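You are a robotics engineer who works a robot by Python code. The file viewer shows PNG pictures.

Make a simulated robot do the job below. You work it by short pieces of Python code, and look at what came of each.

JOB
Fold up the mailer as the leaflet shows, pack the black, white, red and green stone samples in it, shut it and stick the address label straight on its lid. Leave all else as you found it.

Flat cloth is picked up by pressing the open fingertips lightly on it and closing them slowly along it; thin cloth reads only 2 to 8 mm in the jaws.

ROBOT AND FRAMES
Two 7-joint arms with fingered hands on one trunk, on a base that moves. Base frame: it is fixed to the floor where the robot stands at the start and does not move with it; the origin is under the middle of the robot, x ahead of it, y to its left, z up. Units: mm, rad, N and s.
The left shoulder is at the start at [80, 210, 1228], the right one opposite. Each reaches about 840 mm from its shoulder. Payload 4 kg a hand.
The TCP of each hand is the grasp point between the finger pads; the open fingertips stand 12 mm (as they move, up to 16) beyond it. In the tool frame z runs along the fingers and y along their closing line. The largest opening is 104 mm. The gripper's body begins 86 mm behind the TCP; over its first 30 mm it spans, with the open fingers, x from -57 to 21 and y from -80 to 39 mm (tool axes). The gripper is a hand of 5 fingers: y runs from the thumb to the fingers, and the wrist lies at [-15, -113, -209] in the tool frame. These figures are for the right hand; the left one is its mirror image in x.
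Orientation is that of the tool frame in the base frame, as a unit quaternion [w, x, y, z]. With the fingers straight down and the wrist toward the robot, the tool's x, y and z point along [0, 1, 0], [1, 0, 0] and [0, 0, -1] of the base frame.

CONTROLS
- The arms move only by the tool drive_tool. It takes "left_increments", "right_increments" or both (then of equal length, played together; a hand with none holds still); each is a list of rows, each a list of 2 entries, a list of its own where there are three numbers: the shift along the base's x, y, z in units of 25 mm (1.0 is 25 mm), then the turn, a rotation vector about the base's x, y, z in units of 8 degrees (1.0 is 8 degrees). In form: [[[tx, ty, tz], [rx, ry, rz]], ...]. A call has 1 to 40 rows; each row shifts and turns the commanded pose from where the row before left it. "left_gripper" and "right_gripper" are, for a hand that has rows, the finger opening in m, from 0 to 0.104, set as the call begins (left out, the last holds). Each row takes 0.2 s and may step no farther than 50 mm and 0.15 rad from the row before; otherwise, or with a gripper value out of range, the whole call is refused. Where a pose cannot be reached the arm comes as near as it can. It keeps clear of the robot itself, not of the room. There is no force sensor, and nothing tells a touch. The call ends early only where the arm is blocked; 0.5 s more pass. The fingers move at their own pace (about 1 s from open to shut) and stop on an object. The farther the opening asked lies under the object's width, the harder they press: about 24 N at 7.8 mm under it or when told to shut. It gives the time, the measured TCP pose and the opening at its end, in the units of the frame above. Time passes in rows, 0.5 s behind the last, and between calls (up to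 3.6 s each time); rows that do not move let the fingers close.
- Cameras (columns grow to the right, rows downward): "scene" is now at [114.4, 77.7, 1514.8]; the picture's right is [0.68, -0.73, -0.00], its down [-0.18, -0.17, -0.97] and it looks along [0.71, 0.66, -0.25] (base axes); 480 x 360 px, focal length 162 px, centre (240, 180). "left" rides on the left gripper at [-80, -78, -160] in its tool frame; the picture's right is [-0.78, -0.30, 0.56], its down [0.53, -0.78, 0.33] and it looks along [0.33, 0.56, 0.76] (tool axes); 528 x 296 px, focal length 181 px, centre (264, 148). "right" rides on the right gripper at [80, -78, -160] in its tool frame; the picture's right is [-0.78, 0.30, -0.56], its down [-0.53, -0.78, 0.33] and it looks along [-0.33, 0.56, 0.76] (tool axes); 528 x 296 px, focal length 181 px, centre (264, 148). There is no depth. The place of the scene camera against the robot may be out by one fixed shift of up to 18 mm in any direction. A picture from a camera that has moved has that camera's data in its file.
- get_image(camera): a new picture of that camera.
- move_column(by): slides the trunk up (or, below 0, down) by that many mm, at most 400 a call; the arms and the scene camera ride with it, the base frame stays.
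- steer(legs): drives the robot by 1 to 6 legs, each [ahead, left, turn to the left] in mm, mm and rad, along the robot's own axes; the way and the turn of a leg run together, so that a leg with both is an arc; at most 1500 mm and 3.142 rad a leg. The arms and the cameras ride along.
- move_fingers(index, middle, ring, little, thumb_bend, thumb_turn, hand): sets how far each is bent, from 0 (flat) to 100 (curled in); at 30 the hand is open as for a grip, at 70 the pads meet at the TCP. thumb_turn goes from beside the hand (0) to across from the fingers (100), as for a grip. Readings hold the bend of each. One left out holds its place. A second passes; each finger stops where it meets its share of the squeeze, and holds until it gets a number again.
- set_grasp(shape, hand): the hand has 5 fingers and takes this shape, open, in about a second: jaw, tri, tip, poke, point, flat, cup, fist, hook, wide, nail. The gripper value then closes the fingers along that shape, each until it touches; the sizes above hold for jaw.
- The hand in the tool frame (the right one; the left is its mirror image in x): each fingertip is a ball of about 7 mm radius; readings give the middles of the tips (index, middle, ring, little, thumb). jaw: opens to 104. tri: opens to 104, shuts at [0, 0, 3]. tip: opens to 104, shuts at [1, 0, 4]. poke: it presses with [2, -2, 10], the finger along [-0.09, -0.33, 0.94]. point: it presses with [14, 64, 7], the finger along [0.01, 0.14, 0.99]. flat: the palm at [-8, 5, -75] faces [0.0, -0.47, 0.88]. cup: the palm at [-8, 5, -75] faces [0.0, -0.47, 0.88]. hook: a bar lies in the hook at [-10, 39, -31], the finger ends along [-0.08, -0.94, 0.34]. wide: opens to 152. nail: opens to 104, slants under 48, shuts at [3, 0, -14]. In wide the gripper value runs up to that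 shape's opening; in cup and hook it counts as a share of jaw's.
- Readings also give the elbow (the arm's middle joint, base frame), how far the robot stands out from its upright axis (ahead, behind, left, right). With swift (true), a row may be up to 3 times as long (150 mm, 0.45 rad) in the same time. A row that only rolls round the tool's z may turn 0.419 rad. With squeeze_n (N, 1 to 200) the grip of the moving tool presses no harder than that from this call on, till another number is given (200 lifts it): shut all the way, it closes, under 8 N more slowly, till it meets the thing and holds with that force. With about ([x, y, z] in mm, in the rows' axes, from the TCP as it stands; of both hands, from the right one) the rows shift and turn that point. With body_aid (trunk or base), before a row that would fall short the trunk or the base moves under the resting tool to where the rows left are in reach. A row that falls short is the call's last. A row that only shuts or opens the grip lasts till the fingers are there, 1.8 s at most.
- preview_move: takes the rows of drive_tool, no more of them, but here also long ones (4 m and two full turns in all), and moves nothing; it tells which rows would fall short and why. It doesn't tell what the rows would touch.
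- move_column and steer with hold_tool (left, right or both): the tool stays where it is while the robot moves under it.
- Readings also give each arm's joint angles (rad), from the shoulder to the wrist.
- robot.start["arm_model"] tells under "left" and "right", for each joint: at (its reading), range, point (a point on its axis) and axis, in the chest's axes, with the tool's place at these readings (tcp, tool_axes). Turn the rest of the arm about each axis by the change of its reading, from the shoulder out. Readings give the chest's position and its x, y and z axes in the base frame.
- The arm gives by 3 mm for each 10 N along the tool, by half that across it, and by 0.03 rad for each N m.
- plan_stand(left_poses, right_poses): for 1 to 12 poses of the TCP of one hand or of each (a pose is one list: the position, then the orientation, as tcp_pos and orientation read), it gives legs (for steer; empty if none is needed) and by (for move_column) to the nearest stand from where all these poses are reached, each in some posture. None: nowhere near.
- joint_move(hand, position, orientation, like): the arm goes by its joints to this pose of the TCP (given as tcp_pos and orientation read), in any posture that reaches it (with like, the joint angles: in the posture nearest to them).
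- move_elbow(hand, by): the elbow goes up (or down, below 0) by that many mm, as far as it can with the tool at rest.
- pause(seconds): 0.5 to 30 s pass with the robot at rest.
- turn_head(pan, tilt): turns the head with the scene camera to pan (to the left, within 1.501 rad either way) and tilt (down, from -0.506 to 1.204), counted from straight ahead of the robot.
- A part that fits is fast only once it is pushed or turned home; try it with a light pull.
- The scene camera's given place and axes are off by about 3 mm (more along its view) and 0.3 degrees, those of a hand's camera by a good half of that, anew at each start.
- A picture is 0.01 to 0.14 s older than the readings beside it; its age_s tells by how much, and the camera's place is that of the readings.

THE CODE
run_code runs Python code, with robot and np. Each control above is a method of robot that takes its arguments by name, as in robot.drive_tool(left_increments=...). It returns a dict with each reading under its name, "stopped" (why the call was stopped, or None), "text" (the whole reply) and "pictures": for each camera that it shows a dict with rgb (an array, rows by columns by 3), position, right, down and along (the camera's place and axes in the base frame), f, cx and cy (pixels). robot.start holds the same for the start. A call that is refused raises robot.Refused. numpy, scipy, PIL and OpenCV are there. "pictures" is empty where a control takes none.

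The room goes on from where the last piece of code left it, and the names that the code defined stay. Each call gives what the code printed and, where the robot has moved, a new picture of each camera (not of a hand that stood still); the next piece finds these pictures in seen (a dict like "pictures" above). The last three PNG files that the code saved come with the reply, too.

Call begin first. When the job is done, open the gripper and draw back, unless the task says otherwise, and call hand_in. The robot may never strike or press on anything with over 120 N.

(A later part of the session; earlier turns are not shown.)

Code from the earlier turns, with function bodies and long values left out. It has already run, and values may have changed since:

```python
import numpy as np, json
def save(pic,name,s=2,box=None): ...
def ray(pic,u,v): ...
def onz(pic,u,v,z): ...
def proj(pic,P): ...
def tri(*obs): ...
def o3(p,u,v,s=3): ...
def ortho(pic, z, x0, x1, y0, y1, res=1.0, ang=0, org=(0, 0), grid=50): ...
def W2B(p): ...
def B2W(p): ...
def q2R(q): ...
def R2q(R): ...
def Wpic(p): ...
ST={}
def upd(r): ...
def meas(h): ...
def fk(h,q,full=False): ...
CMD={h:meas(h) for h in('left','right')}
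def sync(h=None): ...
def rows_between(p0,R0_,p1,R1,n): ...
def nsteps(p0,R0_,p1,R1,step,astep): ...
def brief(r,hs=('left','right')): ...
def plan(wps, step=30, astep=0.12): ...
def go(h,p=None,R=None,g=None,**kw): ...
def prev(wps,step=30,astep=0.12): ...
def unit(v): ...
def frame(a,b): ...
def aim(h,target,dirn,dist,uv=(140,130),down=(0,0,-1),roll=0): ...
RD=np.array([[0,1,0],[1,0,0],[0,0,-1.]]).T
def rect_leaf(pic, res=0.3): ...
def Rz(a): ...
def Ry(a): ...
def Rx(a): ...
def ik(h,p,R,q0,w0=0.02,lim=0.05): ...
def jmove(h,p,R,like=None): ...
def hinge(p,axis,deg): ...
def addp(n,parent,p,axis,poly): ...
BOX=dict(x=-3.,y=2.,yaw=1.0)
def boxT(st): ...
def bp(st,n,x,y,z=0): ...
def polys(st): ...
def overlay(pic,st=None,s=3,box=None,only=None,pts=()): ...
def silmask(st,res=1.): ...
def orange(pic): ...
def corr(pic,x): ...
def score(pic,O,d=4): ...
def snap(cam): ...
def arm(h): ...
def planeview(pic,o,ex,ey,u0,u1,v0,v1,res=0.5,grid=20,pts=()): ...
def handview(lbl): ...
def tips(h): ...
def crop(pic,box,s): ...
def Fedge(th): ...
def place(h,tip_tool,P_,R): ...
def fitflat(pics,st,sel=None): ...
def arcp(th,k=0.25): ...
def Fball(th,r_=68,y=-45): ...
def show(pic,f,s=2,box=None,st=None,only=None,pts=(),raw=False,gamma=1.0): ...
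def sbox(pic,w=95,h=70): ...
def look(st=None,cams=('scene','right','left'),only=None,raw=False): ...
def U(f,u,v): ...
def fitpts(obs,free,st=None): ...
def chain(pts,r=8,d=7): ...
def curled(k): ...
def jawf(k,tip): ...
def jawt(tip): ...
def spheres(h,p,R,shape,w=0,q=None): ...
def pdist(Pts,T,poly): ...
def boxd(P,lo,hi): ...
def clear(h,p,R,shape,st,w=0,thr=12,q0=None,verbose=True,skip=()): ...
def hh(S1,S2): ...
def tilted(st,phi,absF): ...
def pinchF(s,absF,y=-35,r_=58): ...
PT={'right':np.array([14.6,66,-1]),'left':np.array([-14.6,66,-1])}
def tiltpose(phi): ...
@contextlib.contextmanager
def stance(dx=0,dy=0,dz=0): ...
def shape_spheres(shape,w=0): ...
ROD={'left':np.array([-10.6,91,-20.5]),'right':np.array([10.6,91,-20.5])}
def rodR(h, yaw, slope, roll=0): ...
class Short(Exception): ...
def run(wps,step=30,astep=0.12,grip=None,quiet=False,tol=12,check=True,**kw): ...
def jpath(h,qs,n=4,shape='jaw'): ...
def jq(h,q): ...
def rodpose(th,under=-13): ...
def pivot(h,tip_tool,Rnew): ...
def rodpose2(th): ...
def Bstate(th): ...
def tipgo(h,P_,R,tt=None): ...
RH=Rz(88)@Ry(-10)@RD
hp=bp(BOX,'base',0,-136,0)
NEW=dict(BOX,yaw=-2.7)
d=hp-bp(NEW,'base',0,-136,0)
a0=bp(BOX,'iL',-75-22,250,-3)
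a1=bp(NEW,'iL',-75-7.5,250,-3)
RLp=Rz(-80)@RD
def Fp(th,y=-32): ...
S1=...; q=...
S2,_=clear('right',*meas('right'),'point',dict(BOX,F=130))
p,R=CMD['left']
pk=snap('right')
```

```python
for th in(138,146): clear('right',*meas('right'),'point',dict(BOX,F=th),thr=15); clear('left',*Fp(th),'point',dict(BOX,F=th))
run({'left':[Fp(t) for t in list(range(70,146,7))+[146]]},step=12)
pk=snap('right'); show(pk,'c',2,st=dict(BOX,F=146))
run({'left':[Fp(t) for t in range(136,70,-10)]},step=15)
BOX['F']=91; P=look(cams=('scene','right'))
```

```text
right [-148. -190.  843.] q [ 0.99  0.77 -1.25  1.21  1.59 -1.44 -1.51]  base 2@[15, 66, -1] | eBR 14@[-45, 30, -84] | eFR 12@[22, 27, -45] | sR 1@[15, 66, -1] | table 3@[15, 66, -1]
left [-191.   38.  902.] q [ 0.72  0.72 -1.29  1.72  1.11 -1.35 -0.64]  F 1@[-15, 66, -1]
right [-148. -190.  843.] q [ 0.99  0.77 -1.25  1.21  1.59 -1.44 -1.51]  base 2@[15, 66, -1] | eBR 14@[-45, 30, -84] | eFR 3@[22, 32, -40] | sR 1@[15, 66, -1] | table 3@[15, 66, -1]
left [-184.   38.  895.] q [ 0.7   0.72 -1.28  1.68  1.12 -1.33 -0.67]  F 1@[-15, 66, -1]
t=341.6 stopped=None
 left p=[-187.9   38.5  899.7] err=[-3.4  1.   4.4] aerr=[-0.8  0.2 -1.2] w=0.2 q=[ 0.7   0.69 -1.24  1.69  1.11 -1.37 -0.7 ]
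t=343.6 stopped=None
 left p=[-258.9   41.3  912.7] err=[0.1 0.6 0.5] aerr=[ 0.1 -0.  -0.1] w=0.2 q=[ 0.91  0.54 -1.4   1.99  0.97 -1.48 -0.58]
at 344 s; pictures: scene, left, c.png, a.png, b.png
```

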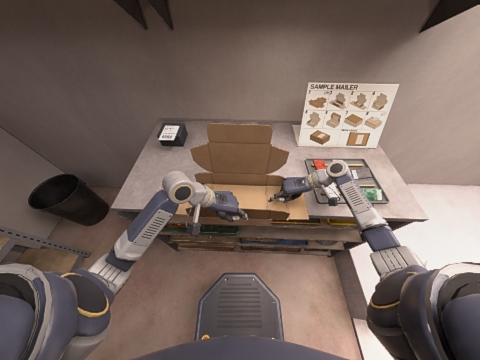

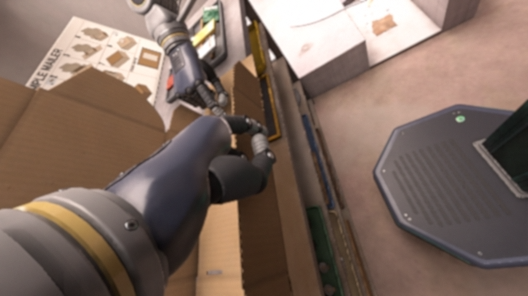

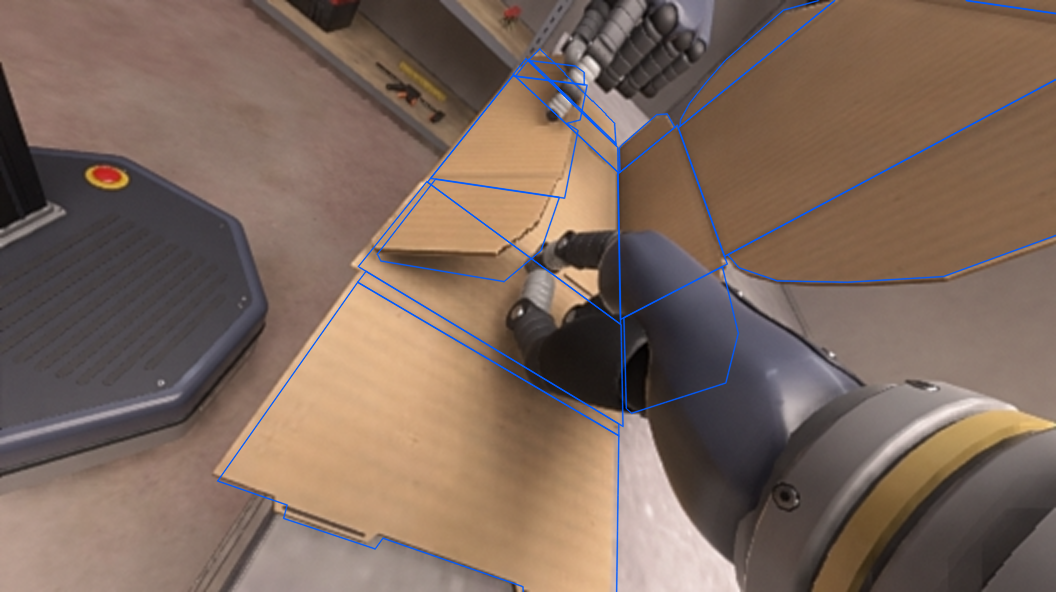

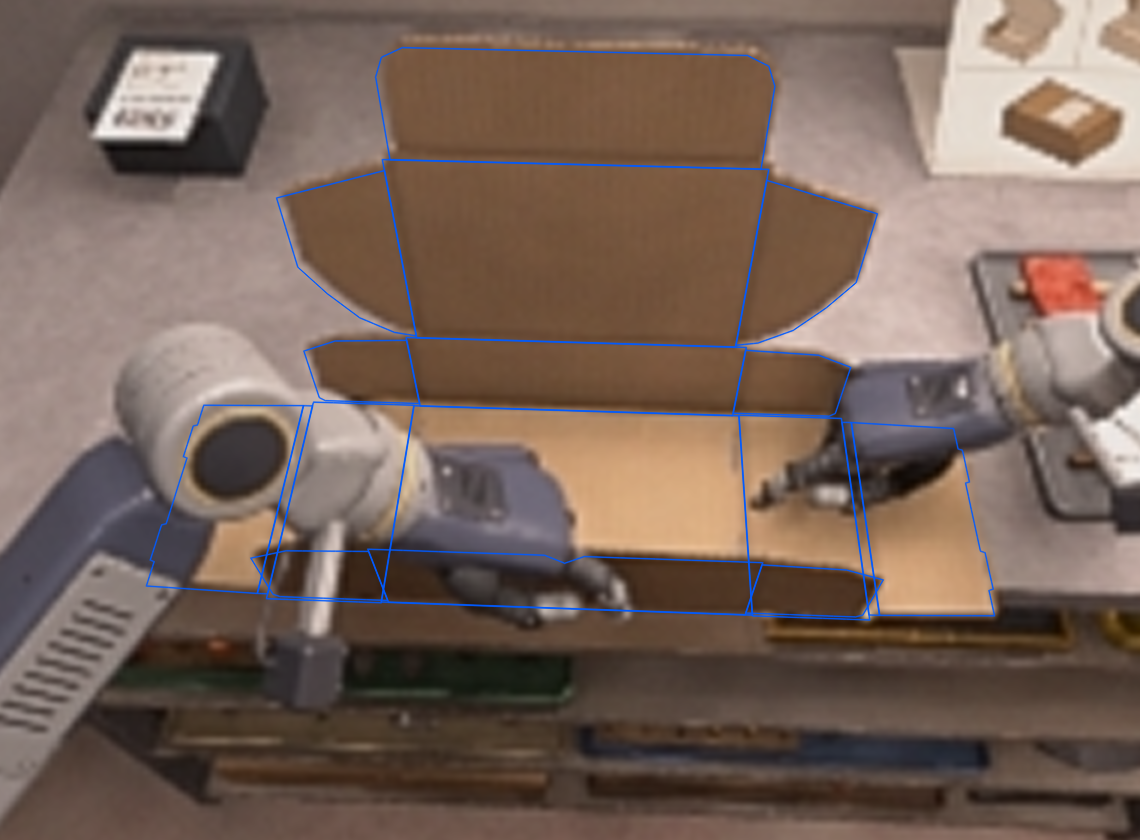

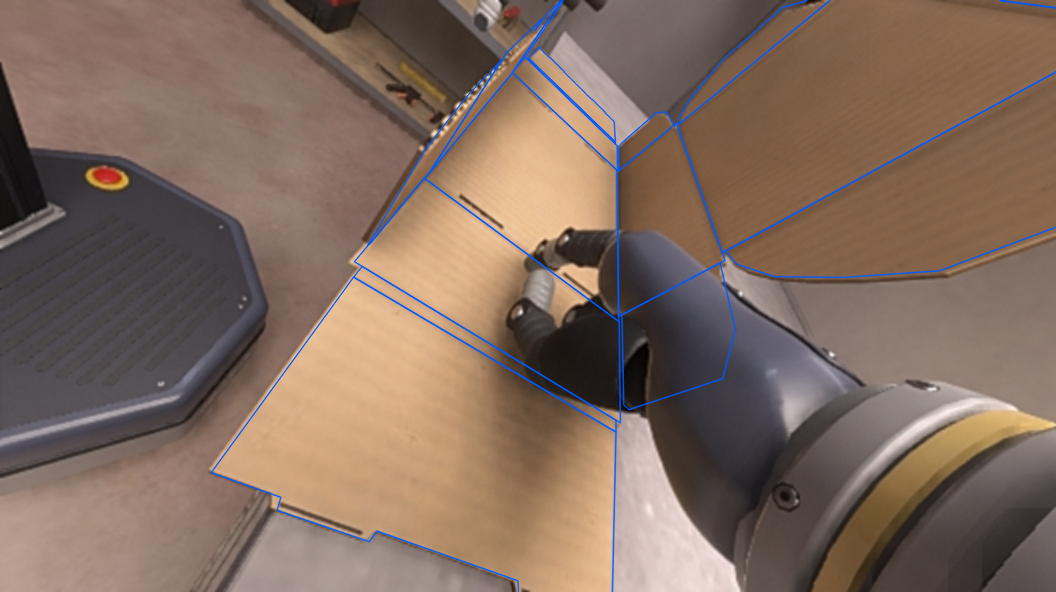

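```python
def earpose(h,ear,th,R,r_=58,hgt=56,st=None):
    s=dict(st or BOX); s[ear]=th; sx=-1 if ear[1]=='F' else 1; sy=1 if ear[2]=='L' else -1
    return tipgo(h,bp(s,ear,sx*(79.5+hgt),sy*(119.5+r_),-9.5),R),s
def mir(h,yaw,pitch=0,roll=0):
    s=1 if h=='left' else -1
    return Rz(BOX['yaw']+s*yaw)@Ry(pitch)@Rx(s*roll)@RD
q=ST['left_joint angles']
for th in(-10,30,60,90,115,140):
    (p,R),s=earpose('left','eFL',th,mir('left',-70)); s['eFL']=max(th,0); _,q=clear('left',p,R,'point',s,q0=q)
print()
def RB(h,th): return mir(h,np.interp(th,[0,25,60,90,140],[-85,-60,-35,-25,-20]),np.interp(th,[0,60,140],[-12,-5,0]),np.interp(th,[0,60,100,140],[0,-12,-8,0]))
for th in(-12,0,15,30,45,60,75,90,115,140):
    (p,R),s=earpose('left','eBL',th,RB('left',th),st=dict(BOX,eFL=88)); s['eBL']=max(th,0); _,q=clear('left',p,R,'point',s,q0=q)
```

```text
left [-252.  247.  907.] q [ 1.53  0.56 -1.3   1.88  1.22 -1.73 -1.1 ]  eFL 8@[-14, 68, -15]
left [-212.  245.  906.] q [ 1.35  0.65 -1.23  1.75  1.25 -1.64 -1.07]  eFL -4@[-14, 68, -15]
left [-188.  226.  906.] q [ 1.22  0.69 -1.2   1.69  1.25 -1.58 -1.02]  eFL -6@[-14, 68, -15]
left [-177.  198.  905.] q [ 1.13  0.69 -1.2   1.69  1.23 -1.53 -0.95]  eFL -6@[-14, 68, -15]
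left [-179.  172.  906.] q [ 1.09  0.67 -1.22  1.72  1.19 -1.51 -0.88]  eFL -5@[-14, 68, -15]
left [-192.  151.  906.] q [ 1.09  0.63 -1.26  1.79  1.14 -1.5  -0.82]  eFL -3@[-14, 68, -15]

left [-33. 236. 892.] q [ 0.59  1.06 -0.88  0.61  1.59 -1.58 -1.68]  eBL 9@[-14, 68, -15]
left [-45. 239. 893.] q [ 0.64  1.03 -0.89  0.69  1.58 -1.59 -1.66]  eBL -3@[-14, 68, -15]
left [-76. 241. 895.] q [ 0.84  0.86 -0.91  1.07  1.46 -1.5  -1.3 ]  eBL -2@[-14, 68, -15]
left [-106.  236.  897.] q [ 0.98  0.71 -0.94  1.35  1.3  -1.46 -1.  ]  eBL -1@[-14, 68, -15]
left [-131.  224.  899.] q [ 1.08  0.59 -0.96  1.55  1.16 -1.45 -0.77]  eBL -1@[-15, 66, -1]
left [-152.  207.  901.] q [ 1.14  0.45 -0.99  1.71  1.   -1.46 -0.55]  eBL -1@[-15, 66, -1]
left [-165.  191.  903.] q [ 1.17  0.35 -1.03  1.84  0.84 -1.47 -0.45]  eBL -2@[-15, 66, -1]
left [-174.  172.  905.] q [ 1.17  0.25 -1.07  1.94  0.67 -1.47 -0.34]  eBL -2@[-15, 66, -1]
left [-175.  145.  907.] q [ 1.08  0.23 -1.13  2.    0.48 -1.45 -0.18]  eBL -4@[-14, 68, -15]
left [-166.  120.  909.] q [ 0.89  0.31 -1.16  2.    0.31 -1.45  0.04]  eBL -5@[-14, 68, -15]
at 344 s; pictures: none, as the robot has not moved
```

```python
Re=mir('left',-70)
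def EP_(h,ear,th,R): return earpose(h,ear,th,R)[0]
p0=EP_('left','eFL',-14,Re)[0]
run({'left':[(CMD['left'][0]+[-10,0,45],None),(p0+[0,0,45],Re),(p0,Re)]},step=25,quiet=True)
run({'left':[EP_('left','eFL',t,Re) for t in list(range(0,131,10))+[134]]},step=12)
pk=snap('right'); show(pk,'c',2,st=dict(BOX,eFL=138))
run({'left':[EP_('left','eFL',t,Re) for t in range(120,55,-12)]},step=15,quiet=True)
go('left',CMD['left'][0]+[0,70,70],quiet=True)
BOX['eFL']=88; P=look(cams=('scene','left'))
```

```text
t=350.4 stopped=None
 left p=[-188.7  156.2  907.8] err=[-0.5  1.   2.2] aerr=[-0.1 -0.  -0.1] w=0.2 q=[ 1.09  0.64 -1.24  1.78  1.15 -1.52 -0.83]
at 354 s; pictures: scene, right, left, c.png, a.png, b.png
```

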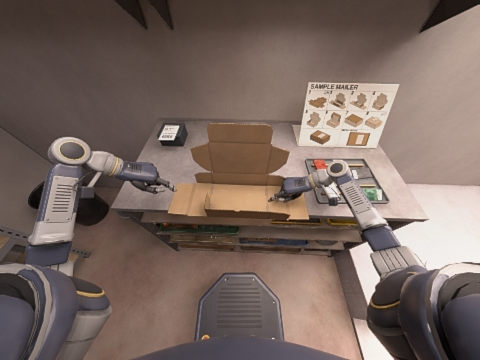

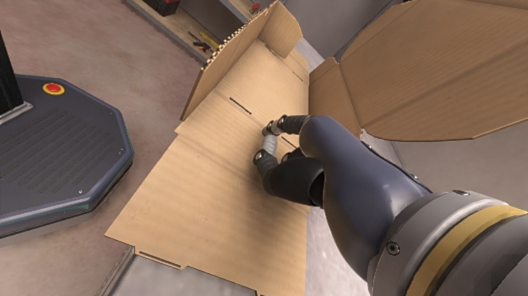

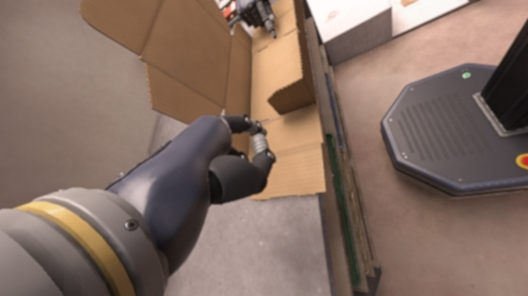

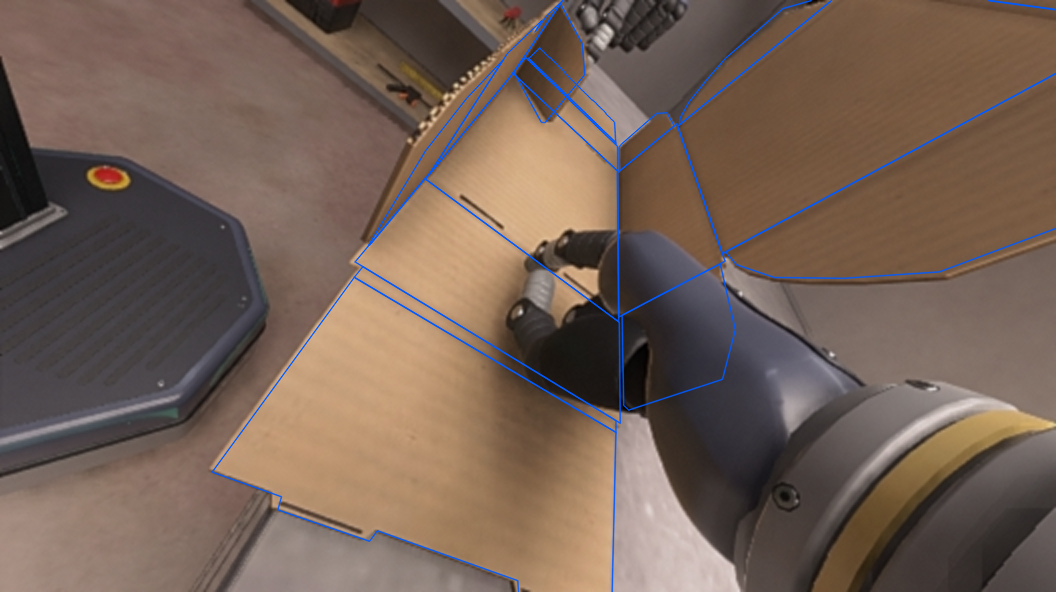

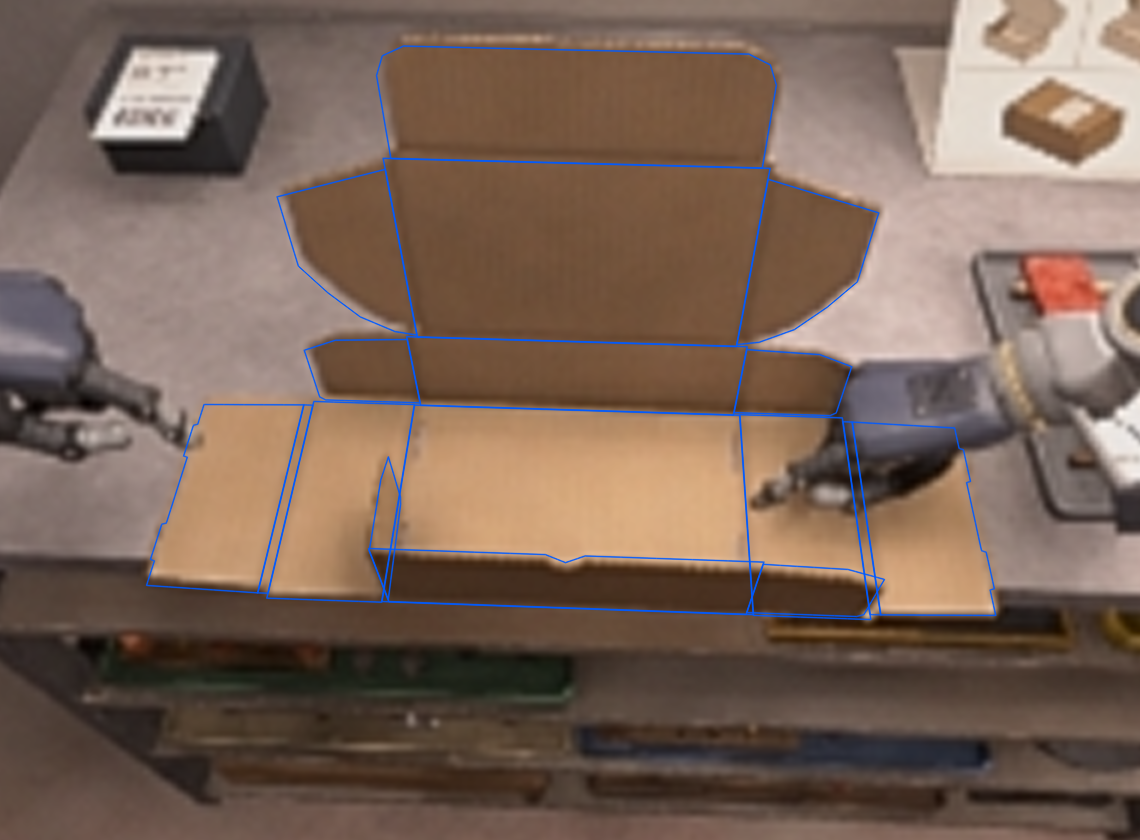

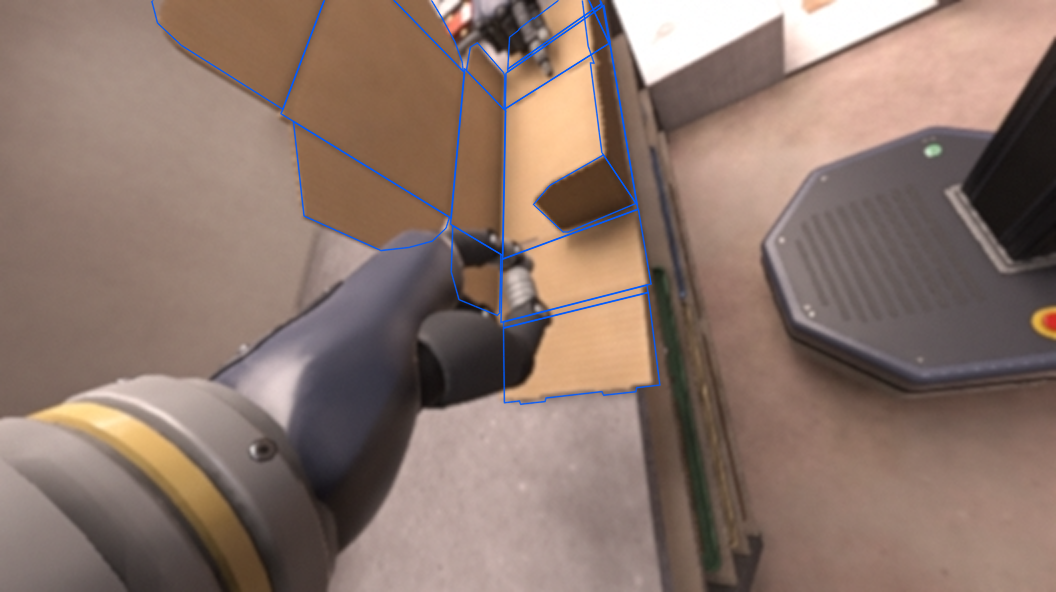

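```python
BOX['F']=89
p0,R0_=EP_('left','eBL',-12,RB('left',-12))
run({'left':[(p0+[-40,55,30],R0_),(p0+[0,45,0],R0_),(p0,R0_)]},step=25,quiet=True)
run({'left':[EP_('left','eBL',t,RB('left',t)) for t in list(range(0,131,10))+[134]]},step=12)
pk=snap('right'); show(pk,'c',2,st=dict(BOX,eBL=138))
run({'left':[EP_('left','eBL',t,RB('left',t)) for t in range(120,65,-12)]},step=15,quiet=True)
run({'left':[(CMD['left'][0]+[-5,30,10],None),([-165,270,990],mir('left',-70))]},quiet=True)
BOX['eBL']=88; P=look(cams=('scene','left'))
```

```text
t=362.2 stopped=None
 left p=[-169.   124.9  909.4] err=[ 0.  -0.5  0.4] aerr=[-0.1 -0.2  0. ] w=0.0 q=[ 1.05  0.39 -1.34  2.01  0.4  -1.41  0.1 ]
at 366 s; pictures: scene, right, left, c.png, a.png, b.png
```

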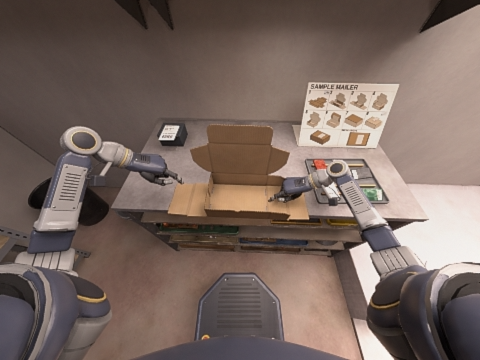

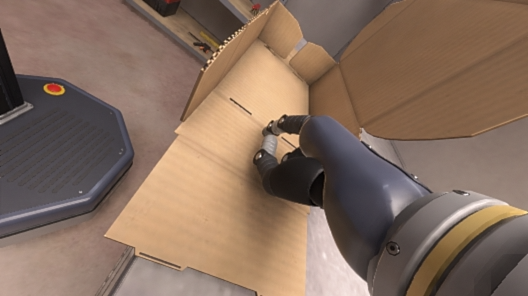

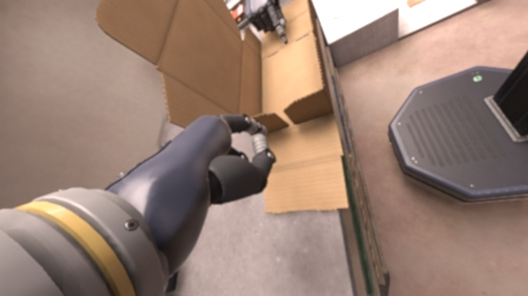

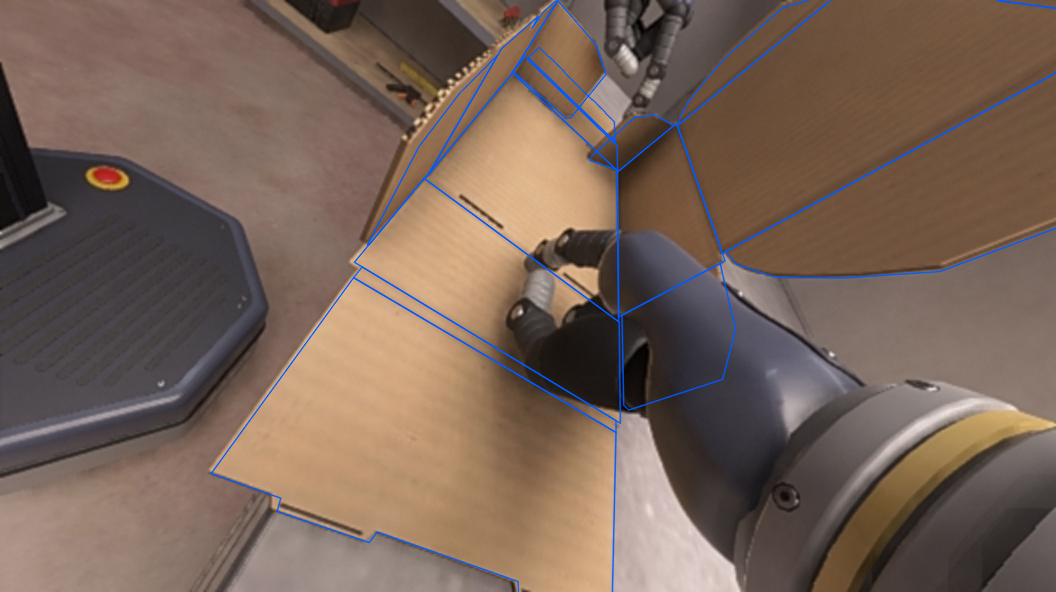

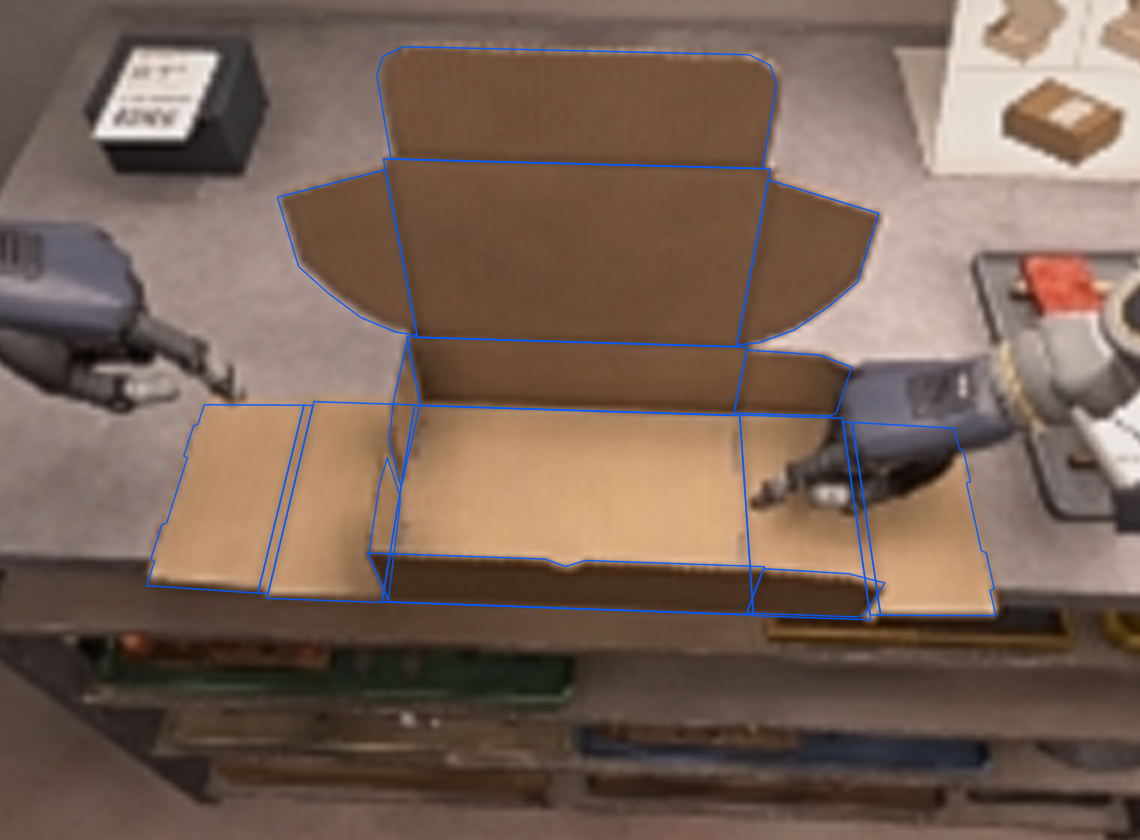

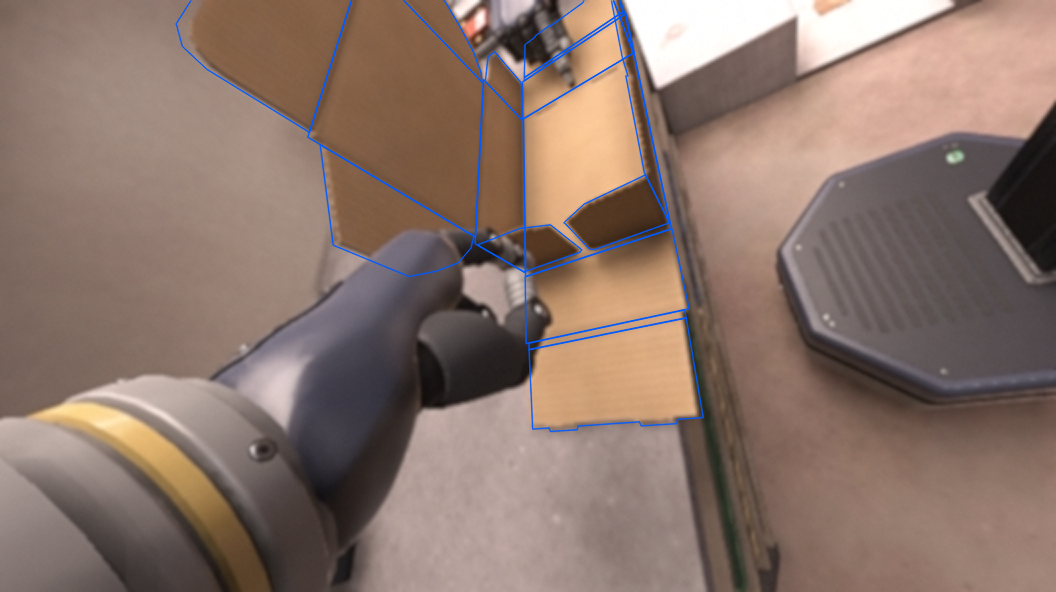

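```python
BOX['B']=87
RHl=mir('left',-88,-10); hpl=bp(BOX,'base',0,150,0)
clear('left',*tipgo('left',hpl+[0,0,7],RHl),'point',BOX)
run({'left':[tipgo('left',hpl+[0,15,60],RHl),tipgo('left',hpl+[0,0,18],RHl)]},step=20,quiet=True)
go('left',*tipgo('left',hpl+[0,0,-7],RHl),step=5,tol=20)
Re=mir('right',-70); p0=EP_('right','eFR',-14,Re)[0]
run({'right':[tipgo('right',hp+[0,0,20],RH),tipgo('right',hp+[0,-30,110],RH),(p0+[0,0,50],Re),(p0,Re)]},step=25,quiet=True)
run({'right':[EP_('right','eFR',t,Re) for t in list(range(0,131,10))+[134]]},step=12)
pk=snap('left'); show(pk,'c',2,st=dict(BOX,eFR=138))
run({'right':[EP_('right','eFR',t,Re) for t in range(120,55,-12)]},step=15,quiet=True)
go('right',CMD['right'][0]+[0,-70,70],quiet=True)
BOX['eFR']=88; P=look(cams=('scene','right'))
```

```text
left [-135.  216.  847.] q [ 0.92  0.78 -1.11  1.14  1.5  -1.55 -1.56]  sL 1@[-15, 66, -1] | table 4@[-15, 66, -1]
t=369.9 stopped=None
 left p=[-133.8  217.5  841.2] err=[1.5 1.9 8.6] aerr=[-2.1 -0.1  0.2] w=0.0 q=[ 0.92  0.77 -1.09  1.11  1.52 -1.55 -1.6 ]
t=377.8 stopped=None
 right p=[-200.6 -145.3  908.3] err=[ 1.  -1.2  0.2] aerr=[-0.   0.3  0.1] w=96.0 q=[ 1.17  0.7  -1.4   1.86  1.15 -1.4  -0.68]
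at 381 s; pictures: scene, right, left, c.png, a.png, b.png
```

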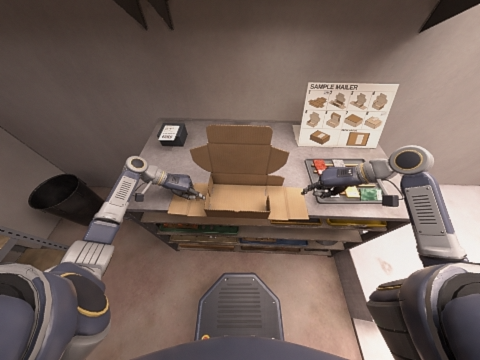

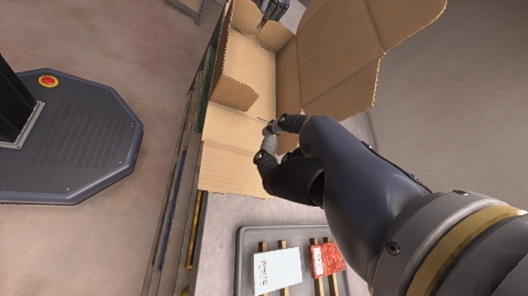

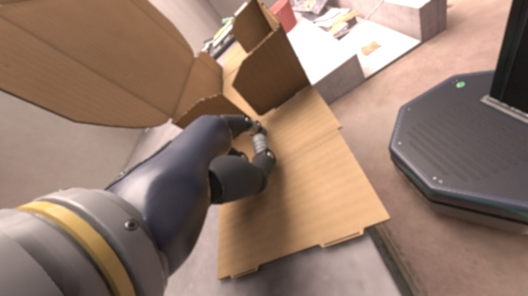

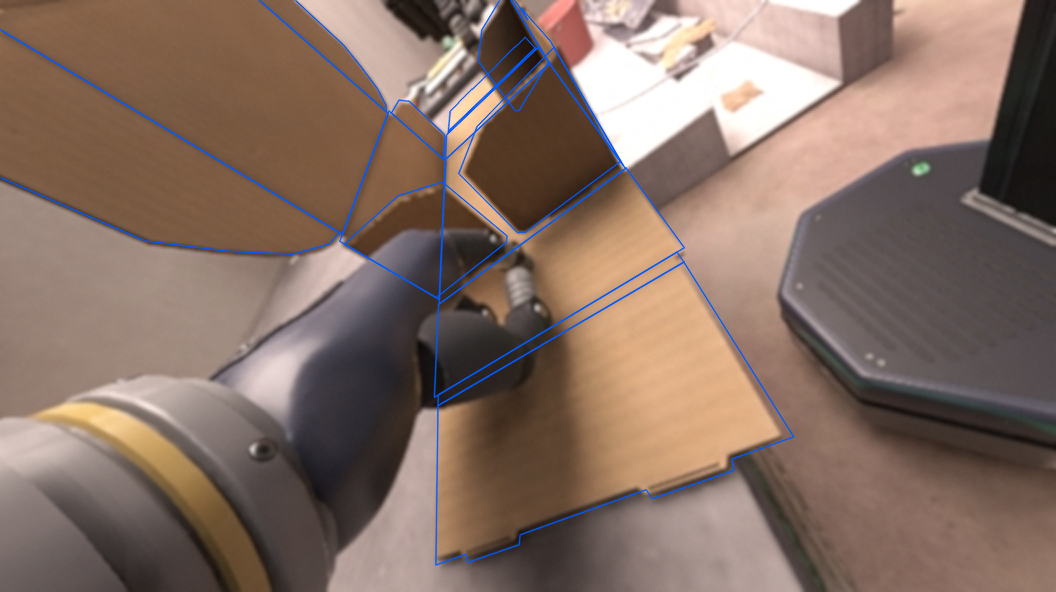

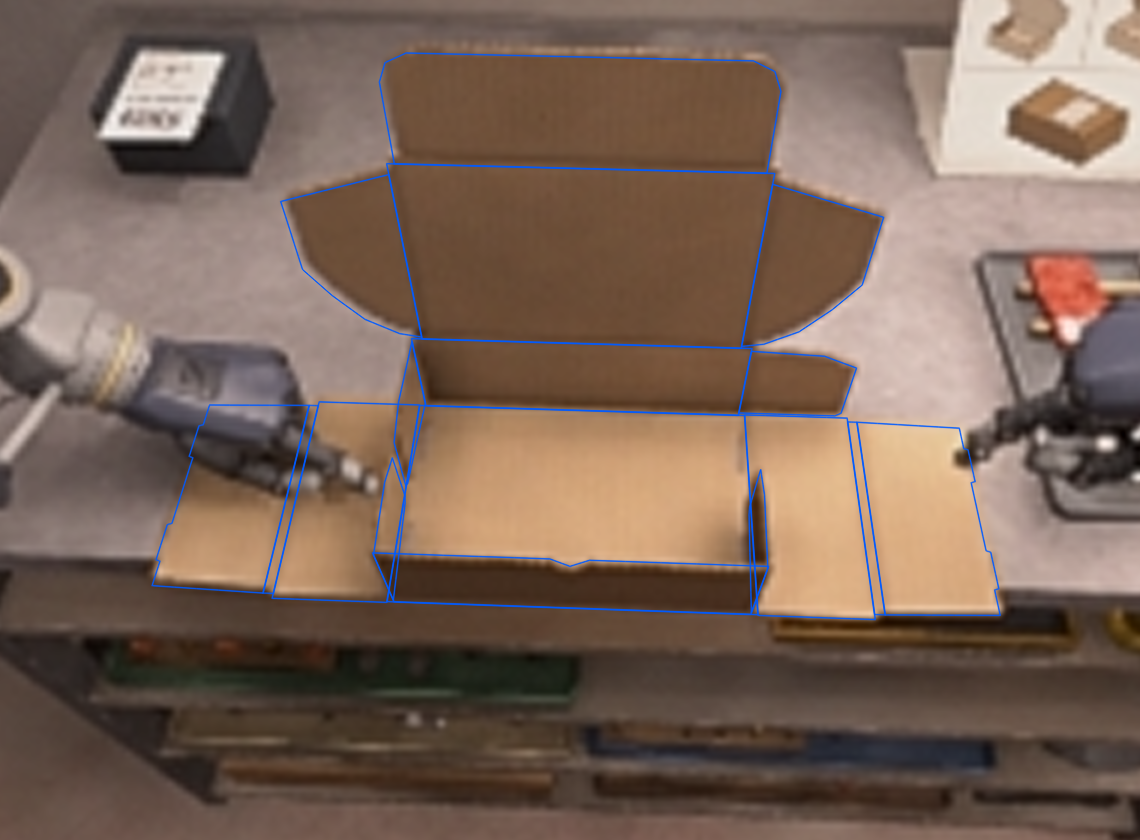

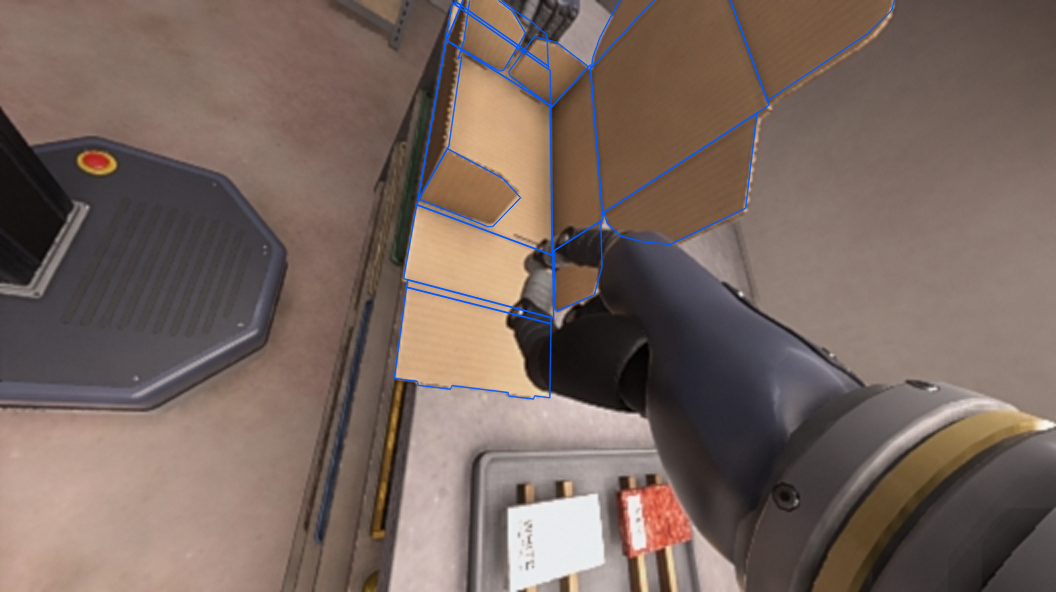

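```python
p0,R0_=EP_('right','eBR',-12,RB('right',-12)); clear('right',p0+[0,-45,0],R0_,'point',BOX,thr=30)
run({'right':[(p0+[-40,-55,30],R0_),(p0+[0,-45,0],R0_),(p0,R0_)]},step=25,quiet=True)
run({'right':[EP_('right','eBR',t,RB('right',t)) for t in list(range(0,131,10))+[134]]},step=12)
pk=snap('left'); show(pk,'c',2,st=dict(BOX,eBR=138))
run({'right':[EP_('right','eBR',t,RB('right',t)) for t in range(120,65,-12)]},step=15,quiet=True)
run({'right':[(CMD['right'][0]+[-5,-30,10],None),([-175,-270,990],mir('right',-70))]},quiet=True)
BOX['eBR']=88; P=look(cams=('scene','right'))
```

```text
right [ -53. -282.  893.] q [ 0.76  1.06 -1.03  0.71  1.7  -1.55 -1.65]  eBR 22@[15, 66, -1]
t=388.8 stopped=None
 right p=[-180.8 -115.3  911. ] err=[-0.8  1.3  2. ] aerr=[ 0.1 -0.1  0.2] w=96.0 q=[ 1.09  0.42 -1.47  2.06  0.32 -1.42  0.26]
at 393 s; pictures: scene, right, c.png, a.png, b.png
```

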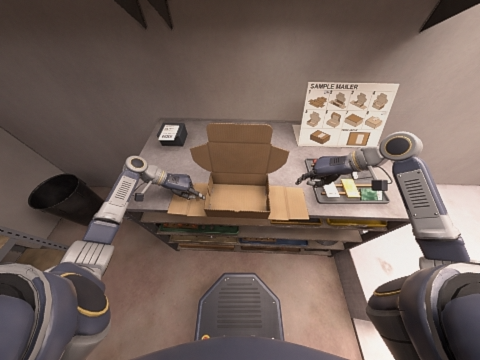

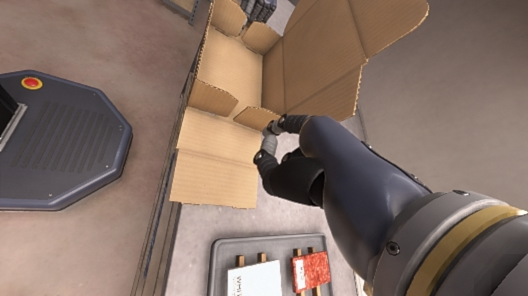

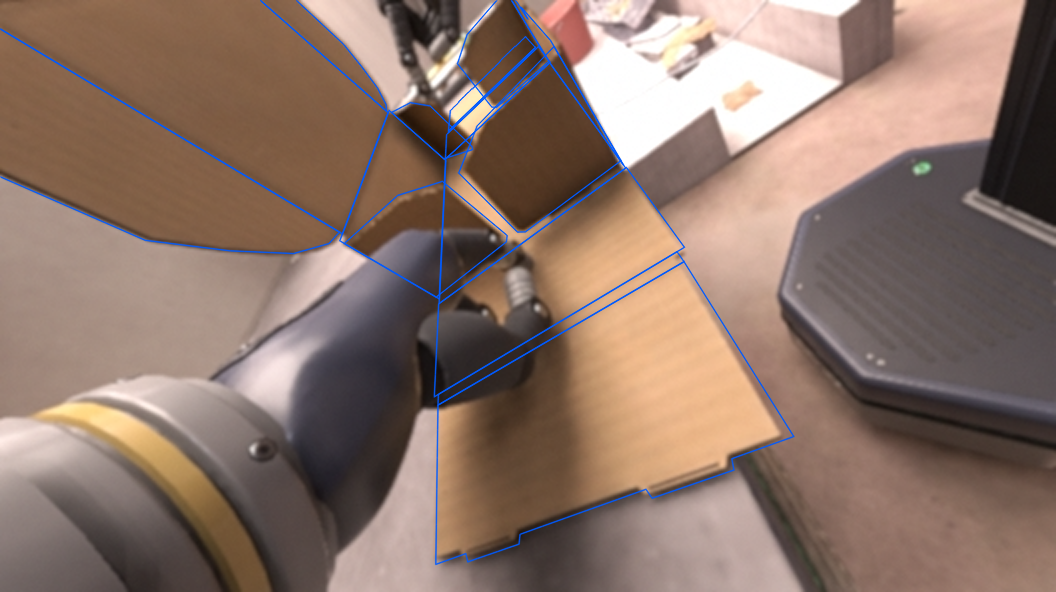

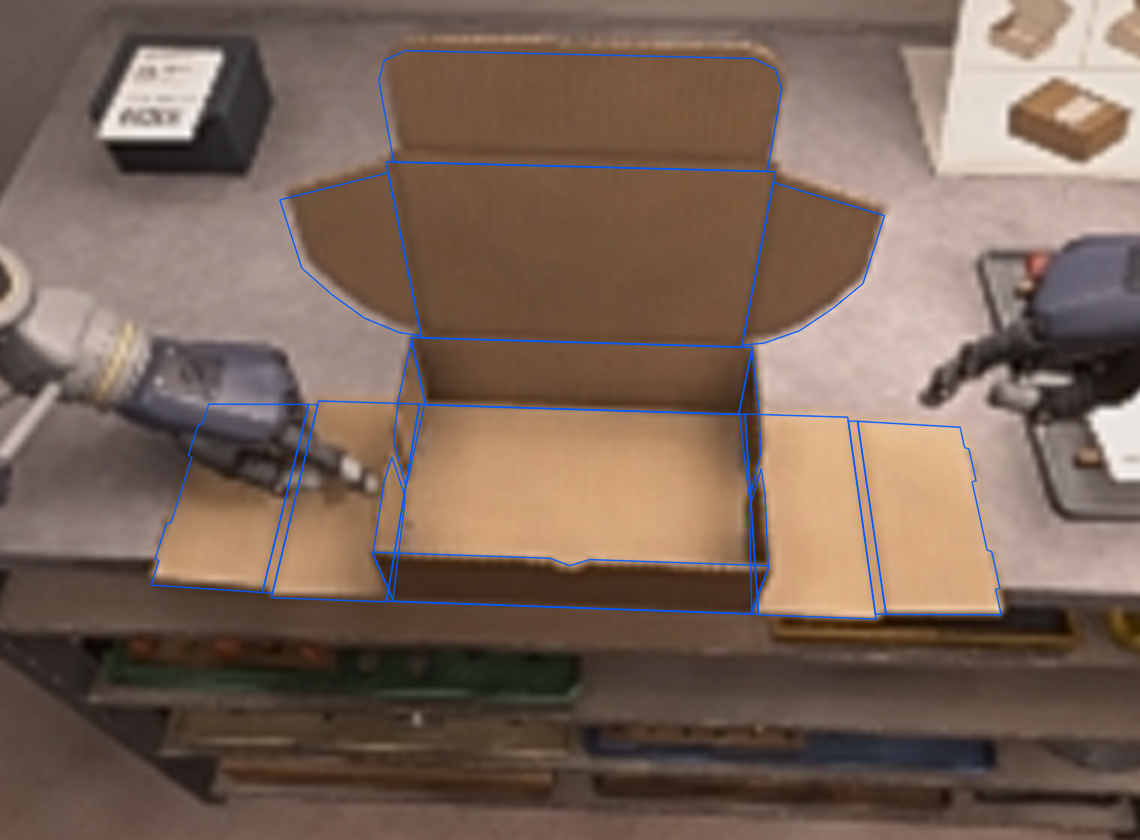

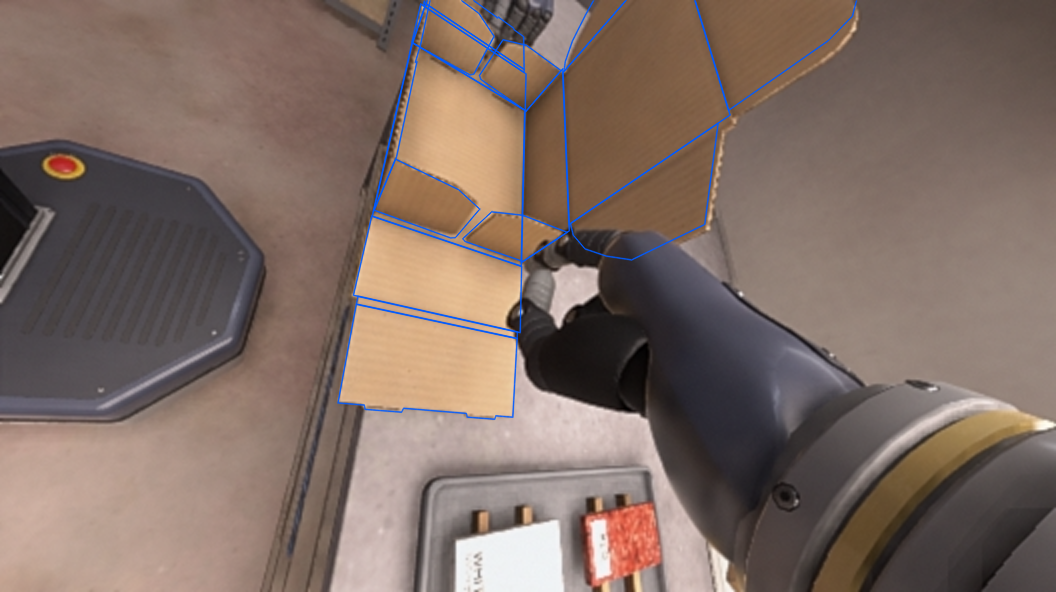

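```python
BOX['B']=85.5
ROD['right']=np.array([12.1,93.3,-21.3]); PK={'left':np.array([-1.5,4.,4.]),'right':np.array([2,3.5,4.9])}
def wingpose(h,th,under=-9.5,xB=None,st=None):
    n='R' if h=='right' else 'L'; sg=-1 if h=='right' else 1
    s=dict(st or BOX); s['s'+n]=th
    if xB is None: xB=np.interp(th,[8,25],[-66.5,-45])
    R=rodR(h,BOX['yaw']-sg*np.interp(th,[0,40],[30,45]),np.interp(th,[0,30,90],[3,5,15]))
    return tipgo(h,bp(s,'i'+n,xB,sg*255,under),R,ROD[h]),s
q=ST['right_joint angles']
for th in(-3,0,5,10,20,40,60,90):
    (p,R),s=wingpose('right',th); s['sR']=max(0,th); _,q=clear('right',p,R,'rod',s,q0=q)
Rh=mir('left',-90); hb=bp(BOX,'base',-12,48,0)
clear('left',*tipgo('left',hb+[0,0,8],Rh,PK['left']),'poke',BOX,thr=20);
```

```text
right [-272. -281.  754.] q [ 1.63 -0.19 -0.28  1.26  1.27 -1.71 -2.1 ]  iR 5@[11, 83, -34] | table 3@[11, 91, -20]
right [-272. -282.  760.] q [ 1.63 -0.2  -0.28  1.29  1.27 -1.72 -2.08]  iR -1@[11, 83, -34] | table 3@[11, 91, -20]
right [-271. -284.  772.] q [ 1.62 -0.18 -0.29  1.32  1.27 -1.74 -2.03]  iR -0@[11, 83, -34] | table 3@[11, 91, -20]
right [-268. -285.  784.] q [ 1.61 -0.17 -0.31  1.36  1.27 -1.76 -1.99]  iR -0@[11, 83, -34] | table 8@[11, 91, -20]
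right [-253. -284.  807.] q [ 1.57 -0.13 -0.37  1.42  1.3  -1.75 -1.89]  iR 0@[11, 76, -47] | table 2@[-42, 31, -38]
right [-243. -271.  850.] q [ 1.51 -0.08 -0.44  1.55  1.31 -1.79 -1.71]  iR 2@[11, 91, -20]
right [-245. -241.  885.] q [ 1.48 -0.17 -0.46  1.78  1.24 -1.79 -1.58]  iR 2@[11, 91, -20]
right [-247. -182.  913.] q [ 1.4  -0.35 -0.52  2.03  1.07 -1.73 -1.47]  iR 2@[11, 91, -20]
left [-164.   57.  863.] q [ 0.64  0.73 -1.2   1.45  1.24 -1.39 -1.04]  base 1@[-2, 4, 4] | eFL 19@[-10, -37, -55] | table 4@[-2, 4, 4]
at 393 s; pictures: none, as the robot has not moved
```

```python
def wingpose(h,th,under=-9.5,xB=None,st=None,yaw=68,roll=75):
    n='R' if h=='right' else 'L'; sg=-1 if h=='right' else 1
    s=dict(st or BOX); s['s'+n]=th
    if xB is None: xB=np.interp(th,[8,25,45,90],[-66.5,-62,-55,-40])
    R=rodR(h,BOX['yaw']-sg*yaw,np.interp(th,[0,10,30,90],[0,0,12,30]),-sg*np.interp(th,[0,30,70],[roll,roll,20]))
    return tipgo(h,bp(s,'i'+n,xB,sg*255,under),R,ROD[h]),s
q=ST['right_joint angles']
for th in(-3,0,5,10,20,30,45,60,90):
    (p,R),s=wingpose('right',th); s['sR']=max(0,th); _,q=clear('right',p,R,'rod',s,q0=q)
```

```text
right [-322. -257.  801.] q [ 1.62  0.4  -1.13  0.74  1.73 -1.91 -0.92]  iR 6@[11, 76, -47] | table 5@[11, 91, -20]
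right [-322. -258.  808.] q [ 1.64  0.39 -1.13  0.78  1.72 -1.92 -0.89]  iR -0@[11, 76, -47] | table 5@[11, 91, -20]
right [-322. -259.  820.] q [ 1.69  0.37 -1.14  0.84  1.71 -1.94 -0.84]  iR 2@[11, 91, -20] | table 5@[11, 91, -20]
right [-322. -258.  831.] q [ 1.72  0.36 -1.14  0.91  1.7  -1.95 -0.79]  iR 2@[11, 91, -20] | table 10@[11, 91, -20]
right [-320. -257.  859.] q [ 1.82  0.33 -1.17  1.12  1.62 -1.96 -0.63] IKERR 2 1 iR 1@[11, 91, -20]
right [-318. -251.  885.] q [ 1.82  0.34 -1.17  1.3   1.58 -1.96 -0.47] IKERR 5 4 iR 1@[11, 91, -20]
right [-300. -247.  894.] q [ 1.82  0.25 -1.08  1.5   1.44 -1.96 -0.68]  iR 2@[11, 91, -20]
right [-276. -241.  905.] q [ 1.74  0.28 -1.1   1.64  1.42 -1.87 -0.88]  iR 2@[11, 91, -20]
right [-250. -195.  933.] q [ 1.57  0.32 -1.16  1.88  1.3  -1.73 -0.8 ]  iR 2@[11, 91, -20]
at 393 s; pictures: none, as the robot has not moved
```

```python
def rollpose(h,phi,a=32,b=58,sw=90,st=None,xB=-10):
    # thumb outside the wall a mm under the spine, fingertips on the inner panel b mm from the spine
    n='R' if h=='right' else 'L'; sg=-1 if h=='right' else 1
    s=dict(st or BOX); s['s'+n]=sw; s['p'+n]=phi/2; s['i'+n]=phi/2
    T=bp(s,'s'+n,xB,sg*(202-a),-9.5); Fi=bp(s,'i'+n,xB,sg*(209+b),-9.5)
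    y=unit(Fi-T); xb=Rz(s['yaw'])@[1,0,0]; x=xb*(-1 if h=='right' else 1); z=np.cross(x,y)
    R=np.stack([x,y,z],1); w=np.linalg.norm(Fi-T)-14
    return ((T+Fi)/2-R@[0,0,3.5],R),w,s
with stance(-60):
    q=ST['right_joint angles']
    for th in(-3,10,30,45,60,90):
        (p,R),s=wingpose('right',th,yaw=62); s['sR']=max(0,th); _,q=clear('right',p,R,'rod',s,q0=q)
    S2,_=clear('left',*tipgo('left',hb+[0,0,8],Rh,PK['left']),'poke',BOX)
    for phi,a,b in[(40,30,50),(70,30,55),(90,32,58),(110,35,58),(130,40,58),(150,45,55),(170,52,55),(180,55,55)]:
        (p,R),w,s=rollpose('right',phi,a,b); print(phi,'w',round(w),'pitch',round(np.degrees(np.arcsin(-R[2,2]))),end=' '); S1,q=clear('right',p,R,'jaw',s,w=w,q0=q); print('   hh',hh(S1,S2))
```

```text
right [-323. -248.  801.] q [ 1.44  0.4  -1.04  0.71  1.84 -1.76 -0.89]  iR 7@[11, 76, -47] | table 5@[11, 91, -20]
right [-322. -248.  831.] q [ 1.54  0.36 -1.06  0.88  1.79 -1.78 -0.76]  iR 1@[11, 91, -20] | table 10@[11, 91, -20]
right [-319. -241.  885.] q [ 1.72  0.28 -1.08  1.33  1.55 -1.78 -0.41]  iR 1@[11, 91, -20]
right [-303. -239.  894.] q [ 1.67  0.31 -1.1   1.46  1.51 -1.71 -0.61]  iR 2@[11, 91, -20]
right [-281. -234.  905.] q [ 1.59  0.36 -1.11  1.58  1.46 -1.62 -0.8 ]  iR 2@[11, 91, -20]
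right [-257. -190.  933.] q [ 1.41  0.44 -1.15  1.79  1.31 -1.5  -0.69]  iR 2@[11, 91, -20]
left [-164.   57.  863.] q [ 0.48  0.88 -1.13  1.17  1.36 -1.34 -1.15]  base 1@[-2, 4, 4] | table 4@[-2, 4, 4]
40 w 75 pitch 24 right [-170. -114.  941.] q [ 0.59  0.66 -0.68  0.72  2.16 -1.73 -1.83]  eBR 11@[0, -44, 3] | eFR 3@[0, -44, 3] | sR 0@[0, -44, 3] | iR 0@[6, 44, 4] | tray -2@arm
   hh 102
70 w 75 pitch 44 right [-170. -101.  933.] q [ 0.68  0.66 -0.79  1.02  1.89 -1.55 -1.61]  eBR 11@[0, -44, 3] | eFR 3@[0, -44, 3] | sR 0@[0, -44, 3] | iR 0@[6, 44, 4]
   hh 73
90 w 72 pitch 57 right [-169.  -95.  923.] q [ 0.69  0.7  -0.87  1.15  1.72 -1.48 -1.46]  eBR 11@[0, -43, 3] | eFR 3@[0, -43, 3] | sR 0@[0, -43, 3] | iR 0@[6, 43, 4]
   hh 60
110 w 64 pitch 69 right [-169.  -94.  911.] q [ 0.67  0.74 -0.94  1.23  1.56 -1.44 -1.33]  eBR 11@[0, -39, 3] | eFR 3@[0, -39, 3] | sR 0@[0, -39, 3] | pR 11@[2, -39, -34] | iR 0@[6, 39, 4]
   hh 55
130 w 54 pitch 79 right [-170.  -97.  899.] q [ 0.65  0.79 -1.01  1.27  1.44 -1.43 -1.22]  eBR 11@[0, -34, 3] | eFR 2@[0, -34, 3] | sR 0@[0, -34, 3] | pR 8@[2, -36, -34] | iR 0@[6, 34, 4]
   hh 56
150 w 38 pitch 86 right [-170. -103.  889.] q [ 0.63  0.82 -1.05  1.29  1.36 -1.43 -1.15]  eBR 10@[0, -26, 3] | eFR 2@[0, -26, 3] | sR 0@[0, -26, 3] | pR 8@[2, -32, -42] | iR 0@[-11, 26, 4]
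   hh 63
170 w 21 pitch 90 right [-170. -111.  880.] q [ 0.63  0.84 -1.08  1.29  1.31 -1.44 -1.13]  eBR 10@[0, -18, 3] | eFR 2@[0, -18, 3] | sR 0@[0, -18, 3] | pR 11@[3, -30, -50] | iR 0@[-11, 18, 4]
   hh 75
180 w 12 pitch 90 right [-170. -116.  877.] q [ 0.64  0.83 -1.08  1.28  1.3  -1.44 -1.14]  eBR 6@[-43, 13, -14] | eFR 2@[0, -13, 3] | sR 0@[0, -13, 3] | iR 0@[-28, 13, 0]
   hh 81
at 393 s; pictures: none, as the robot has not moved
```

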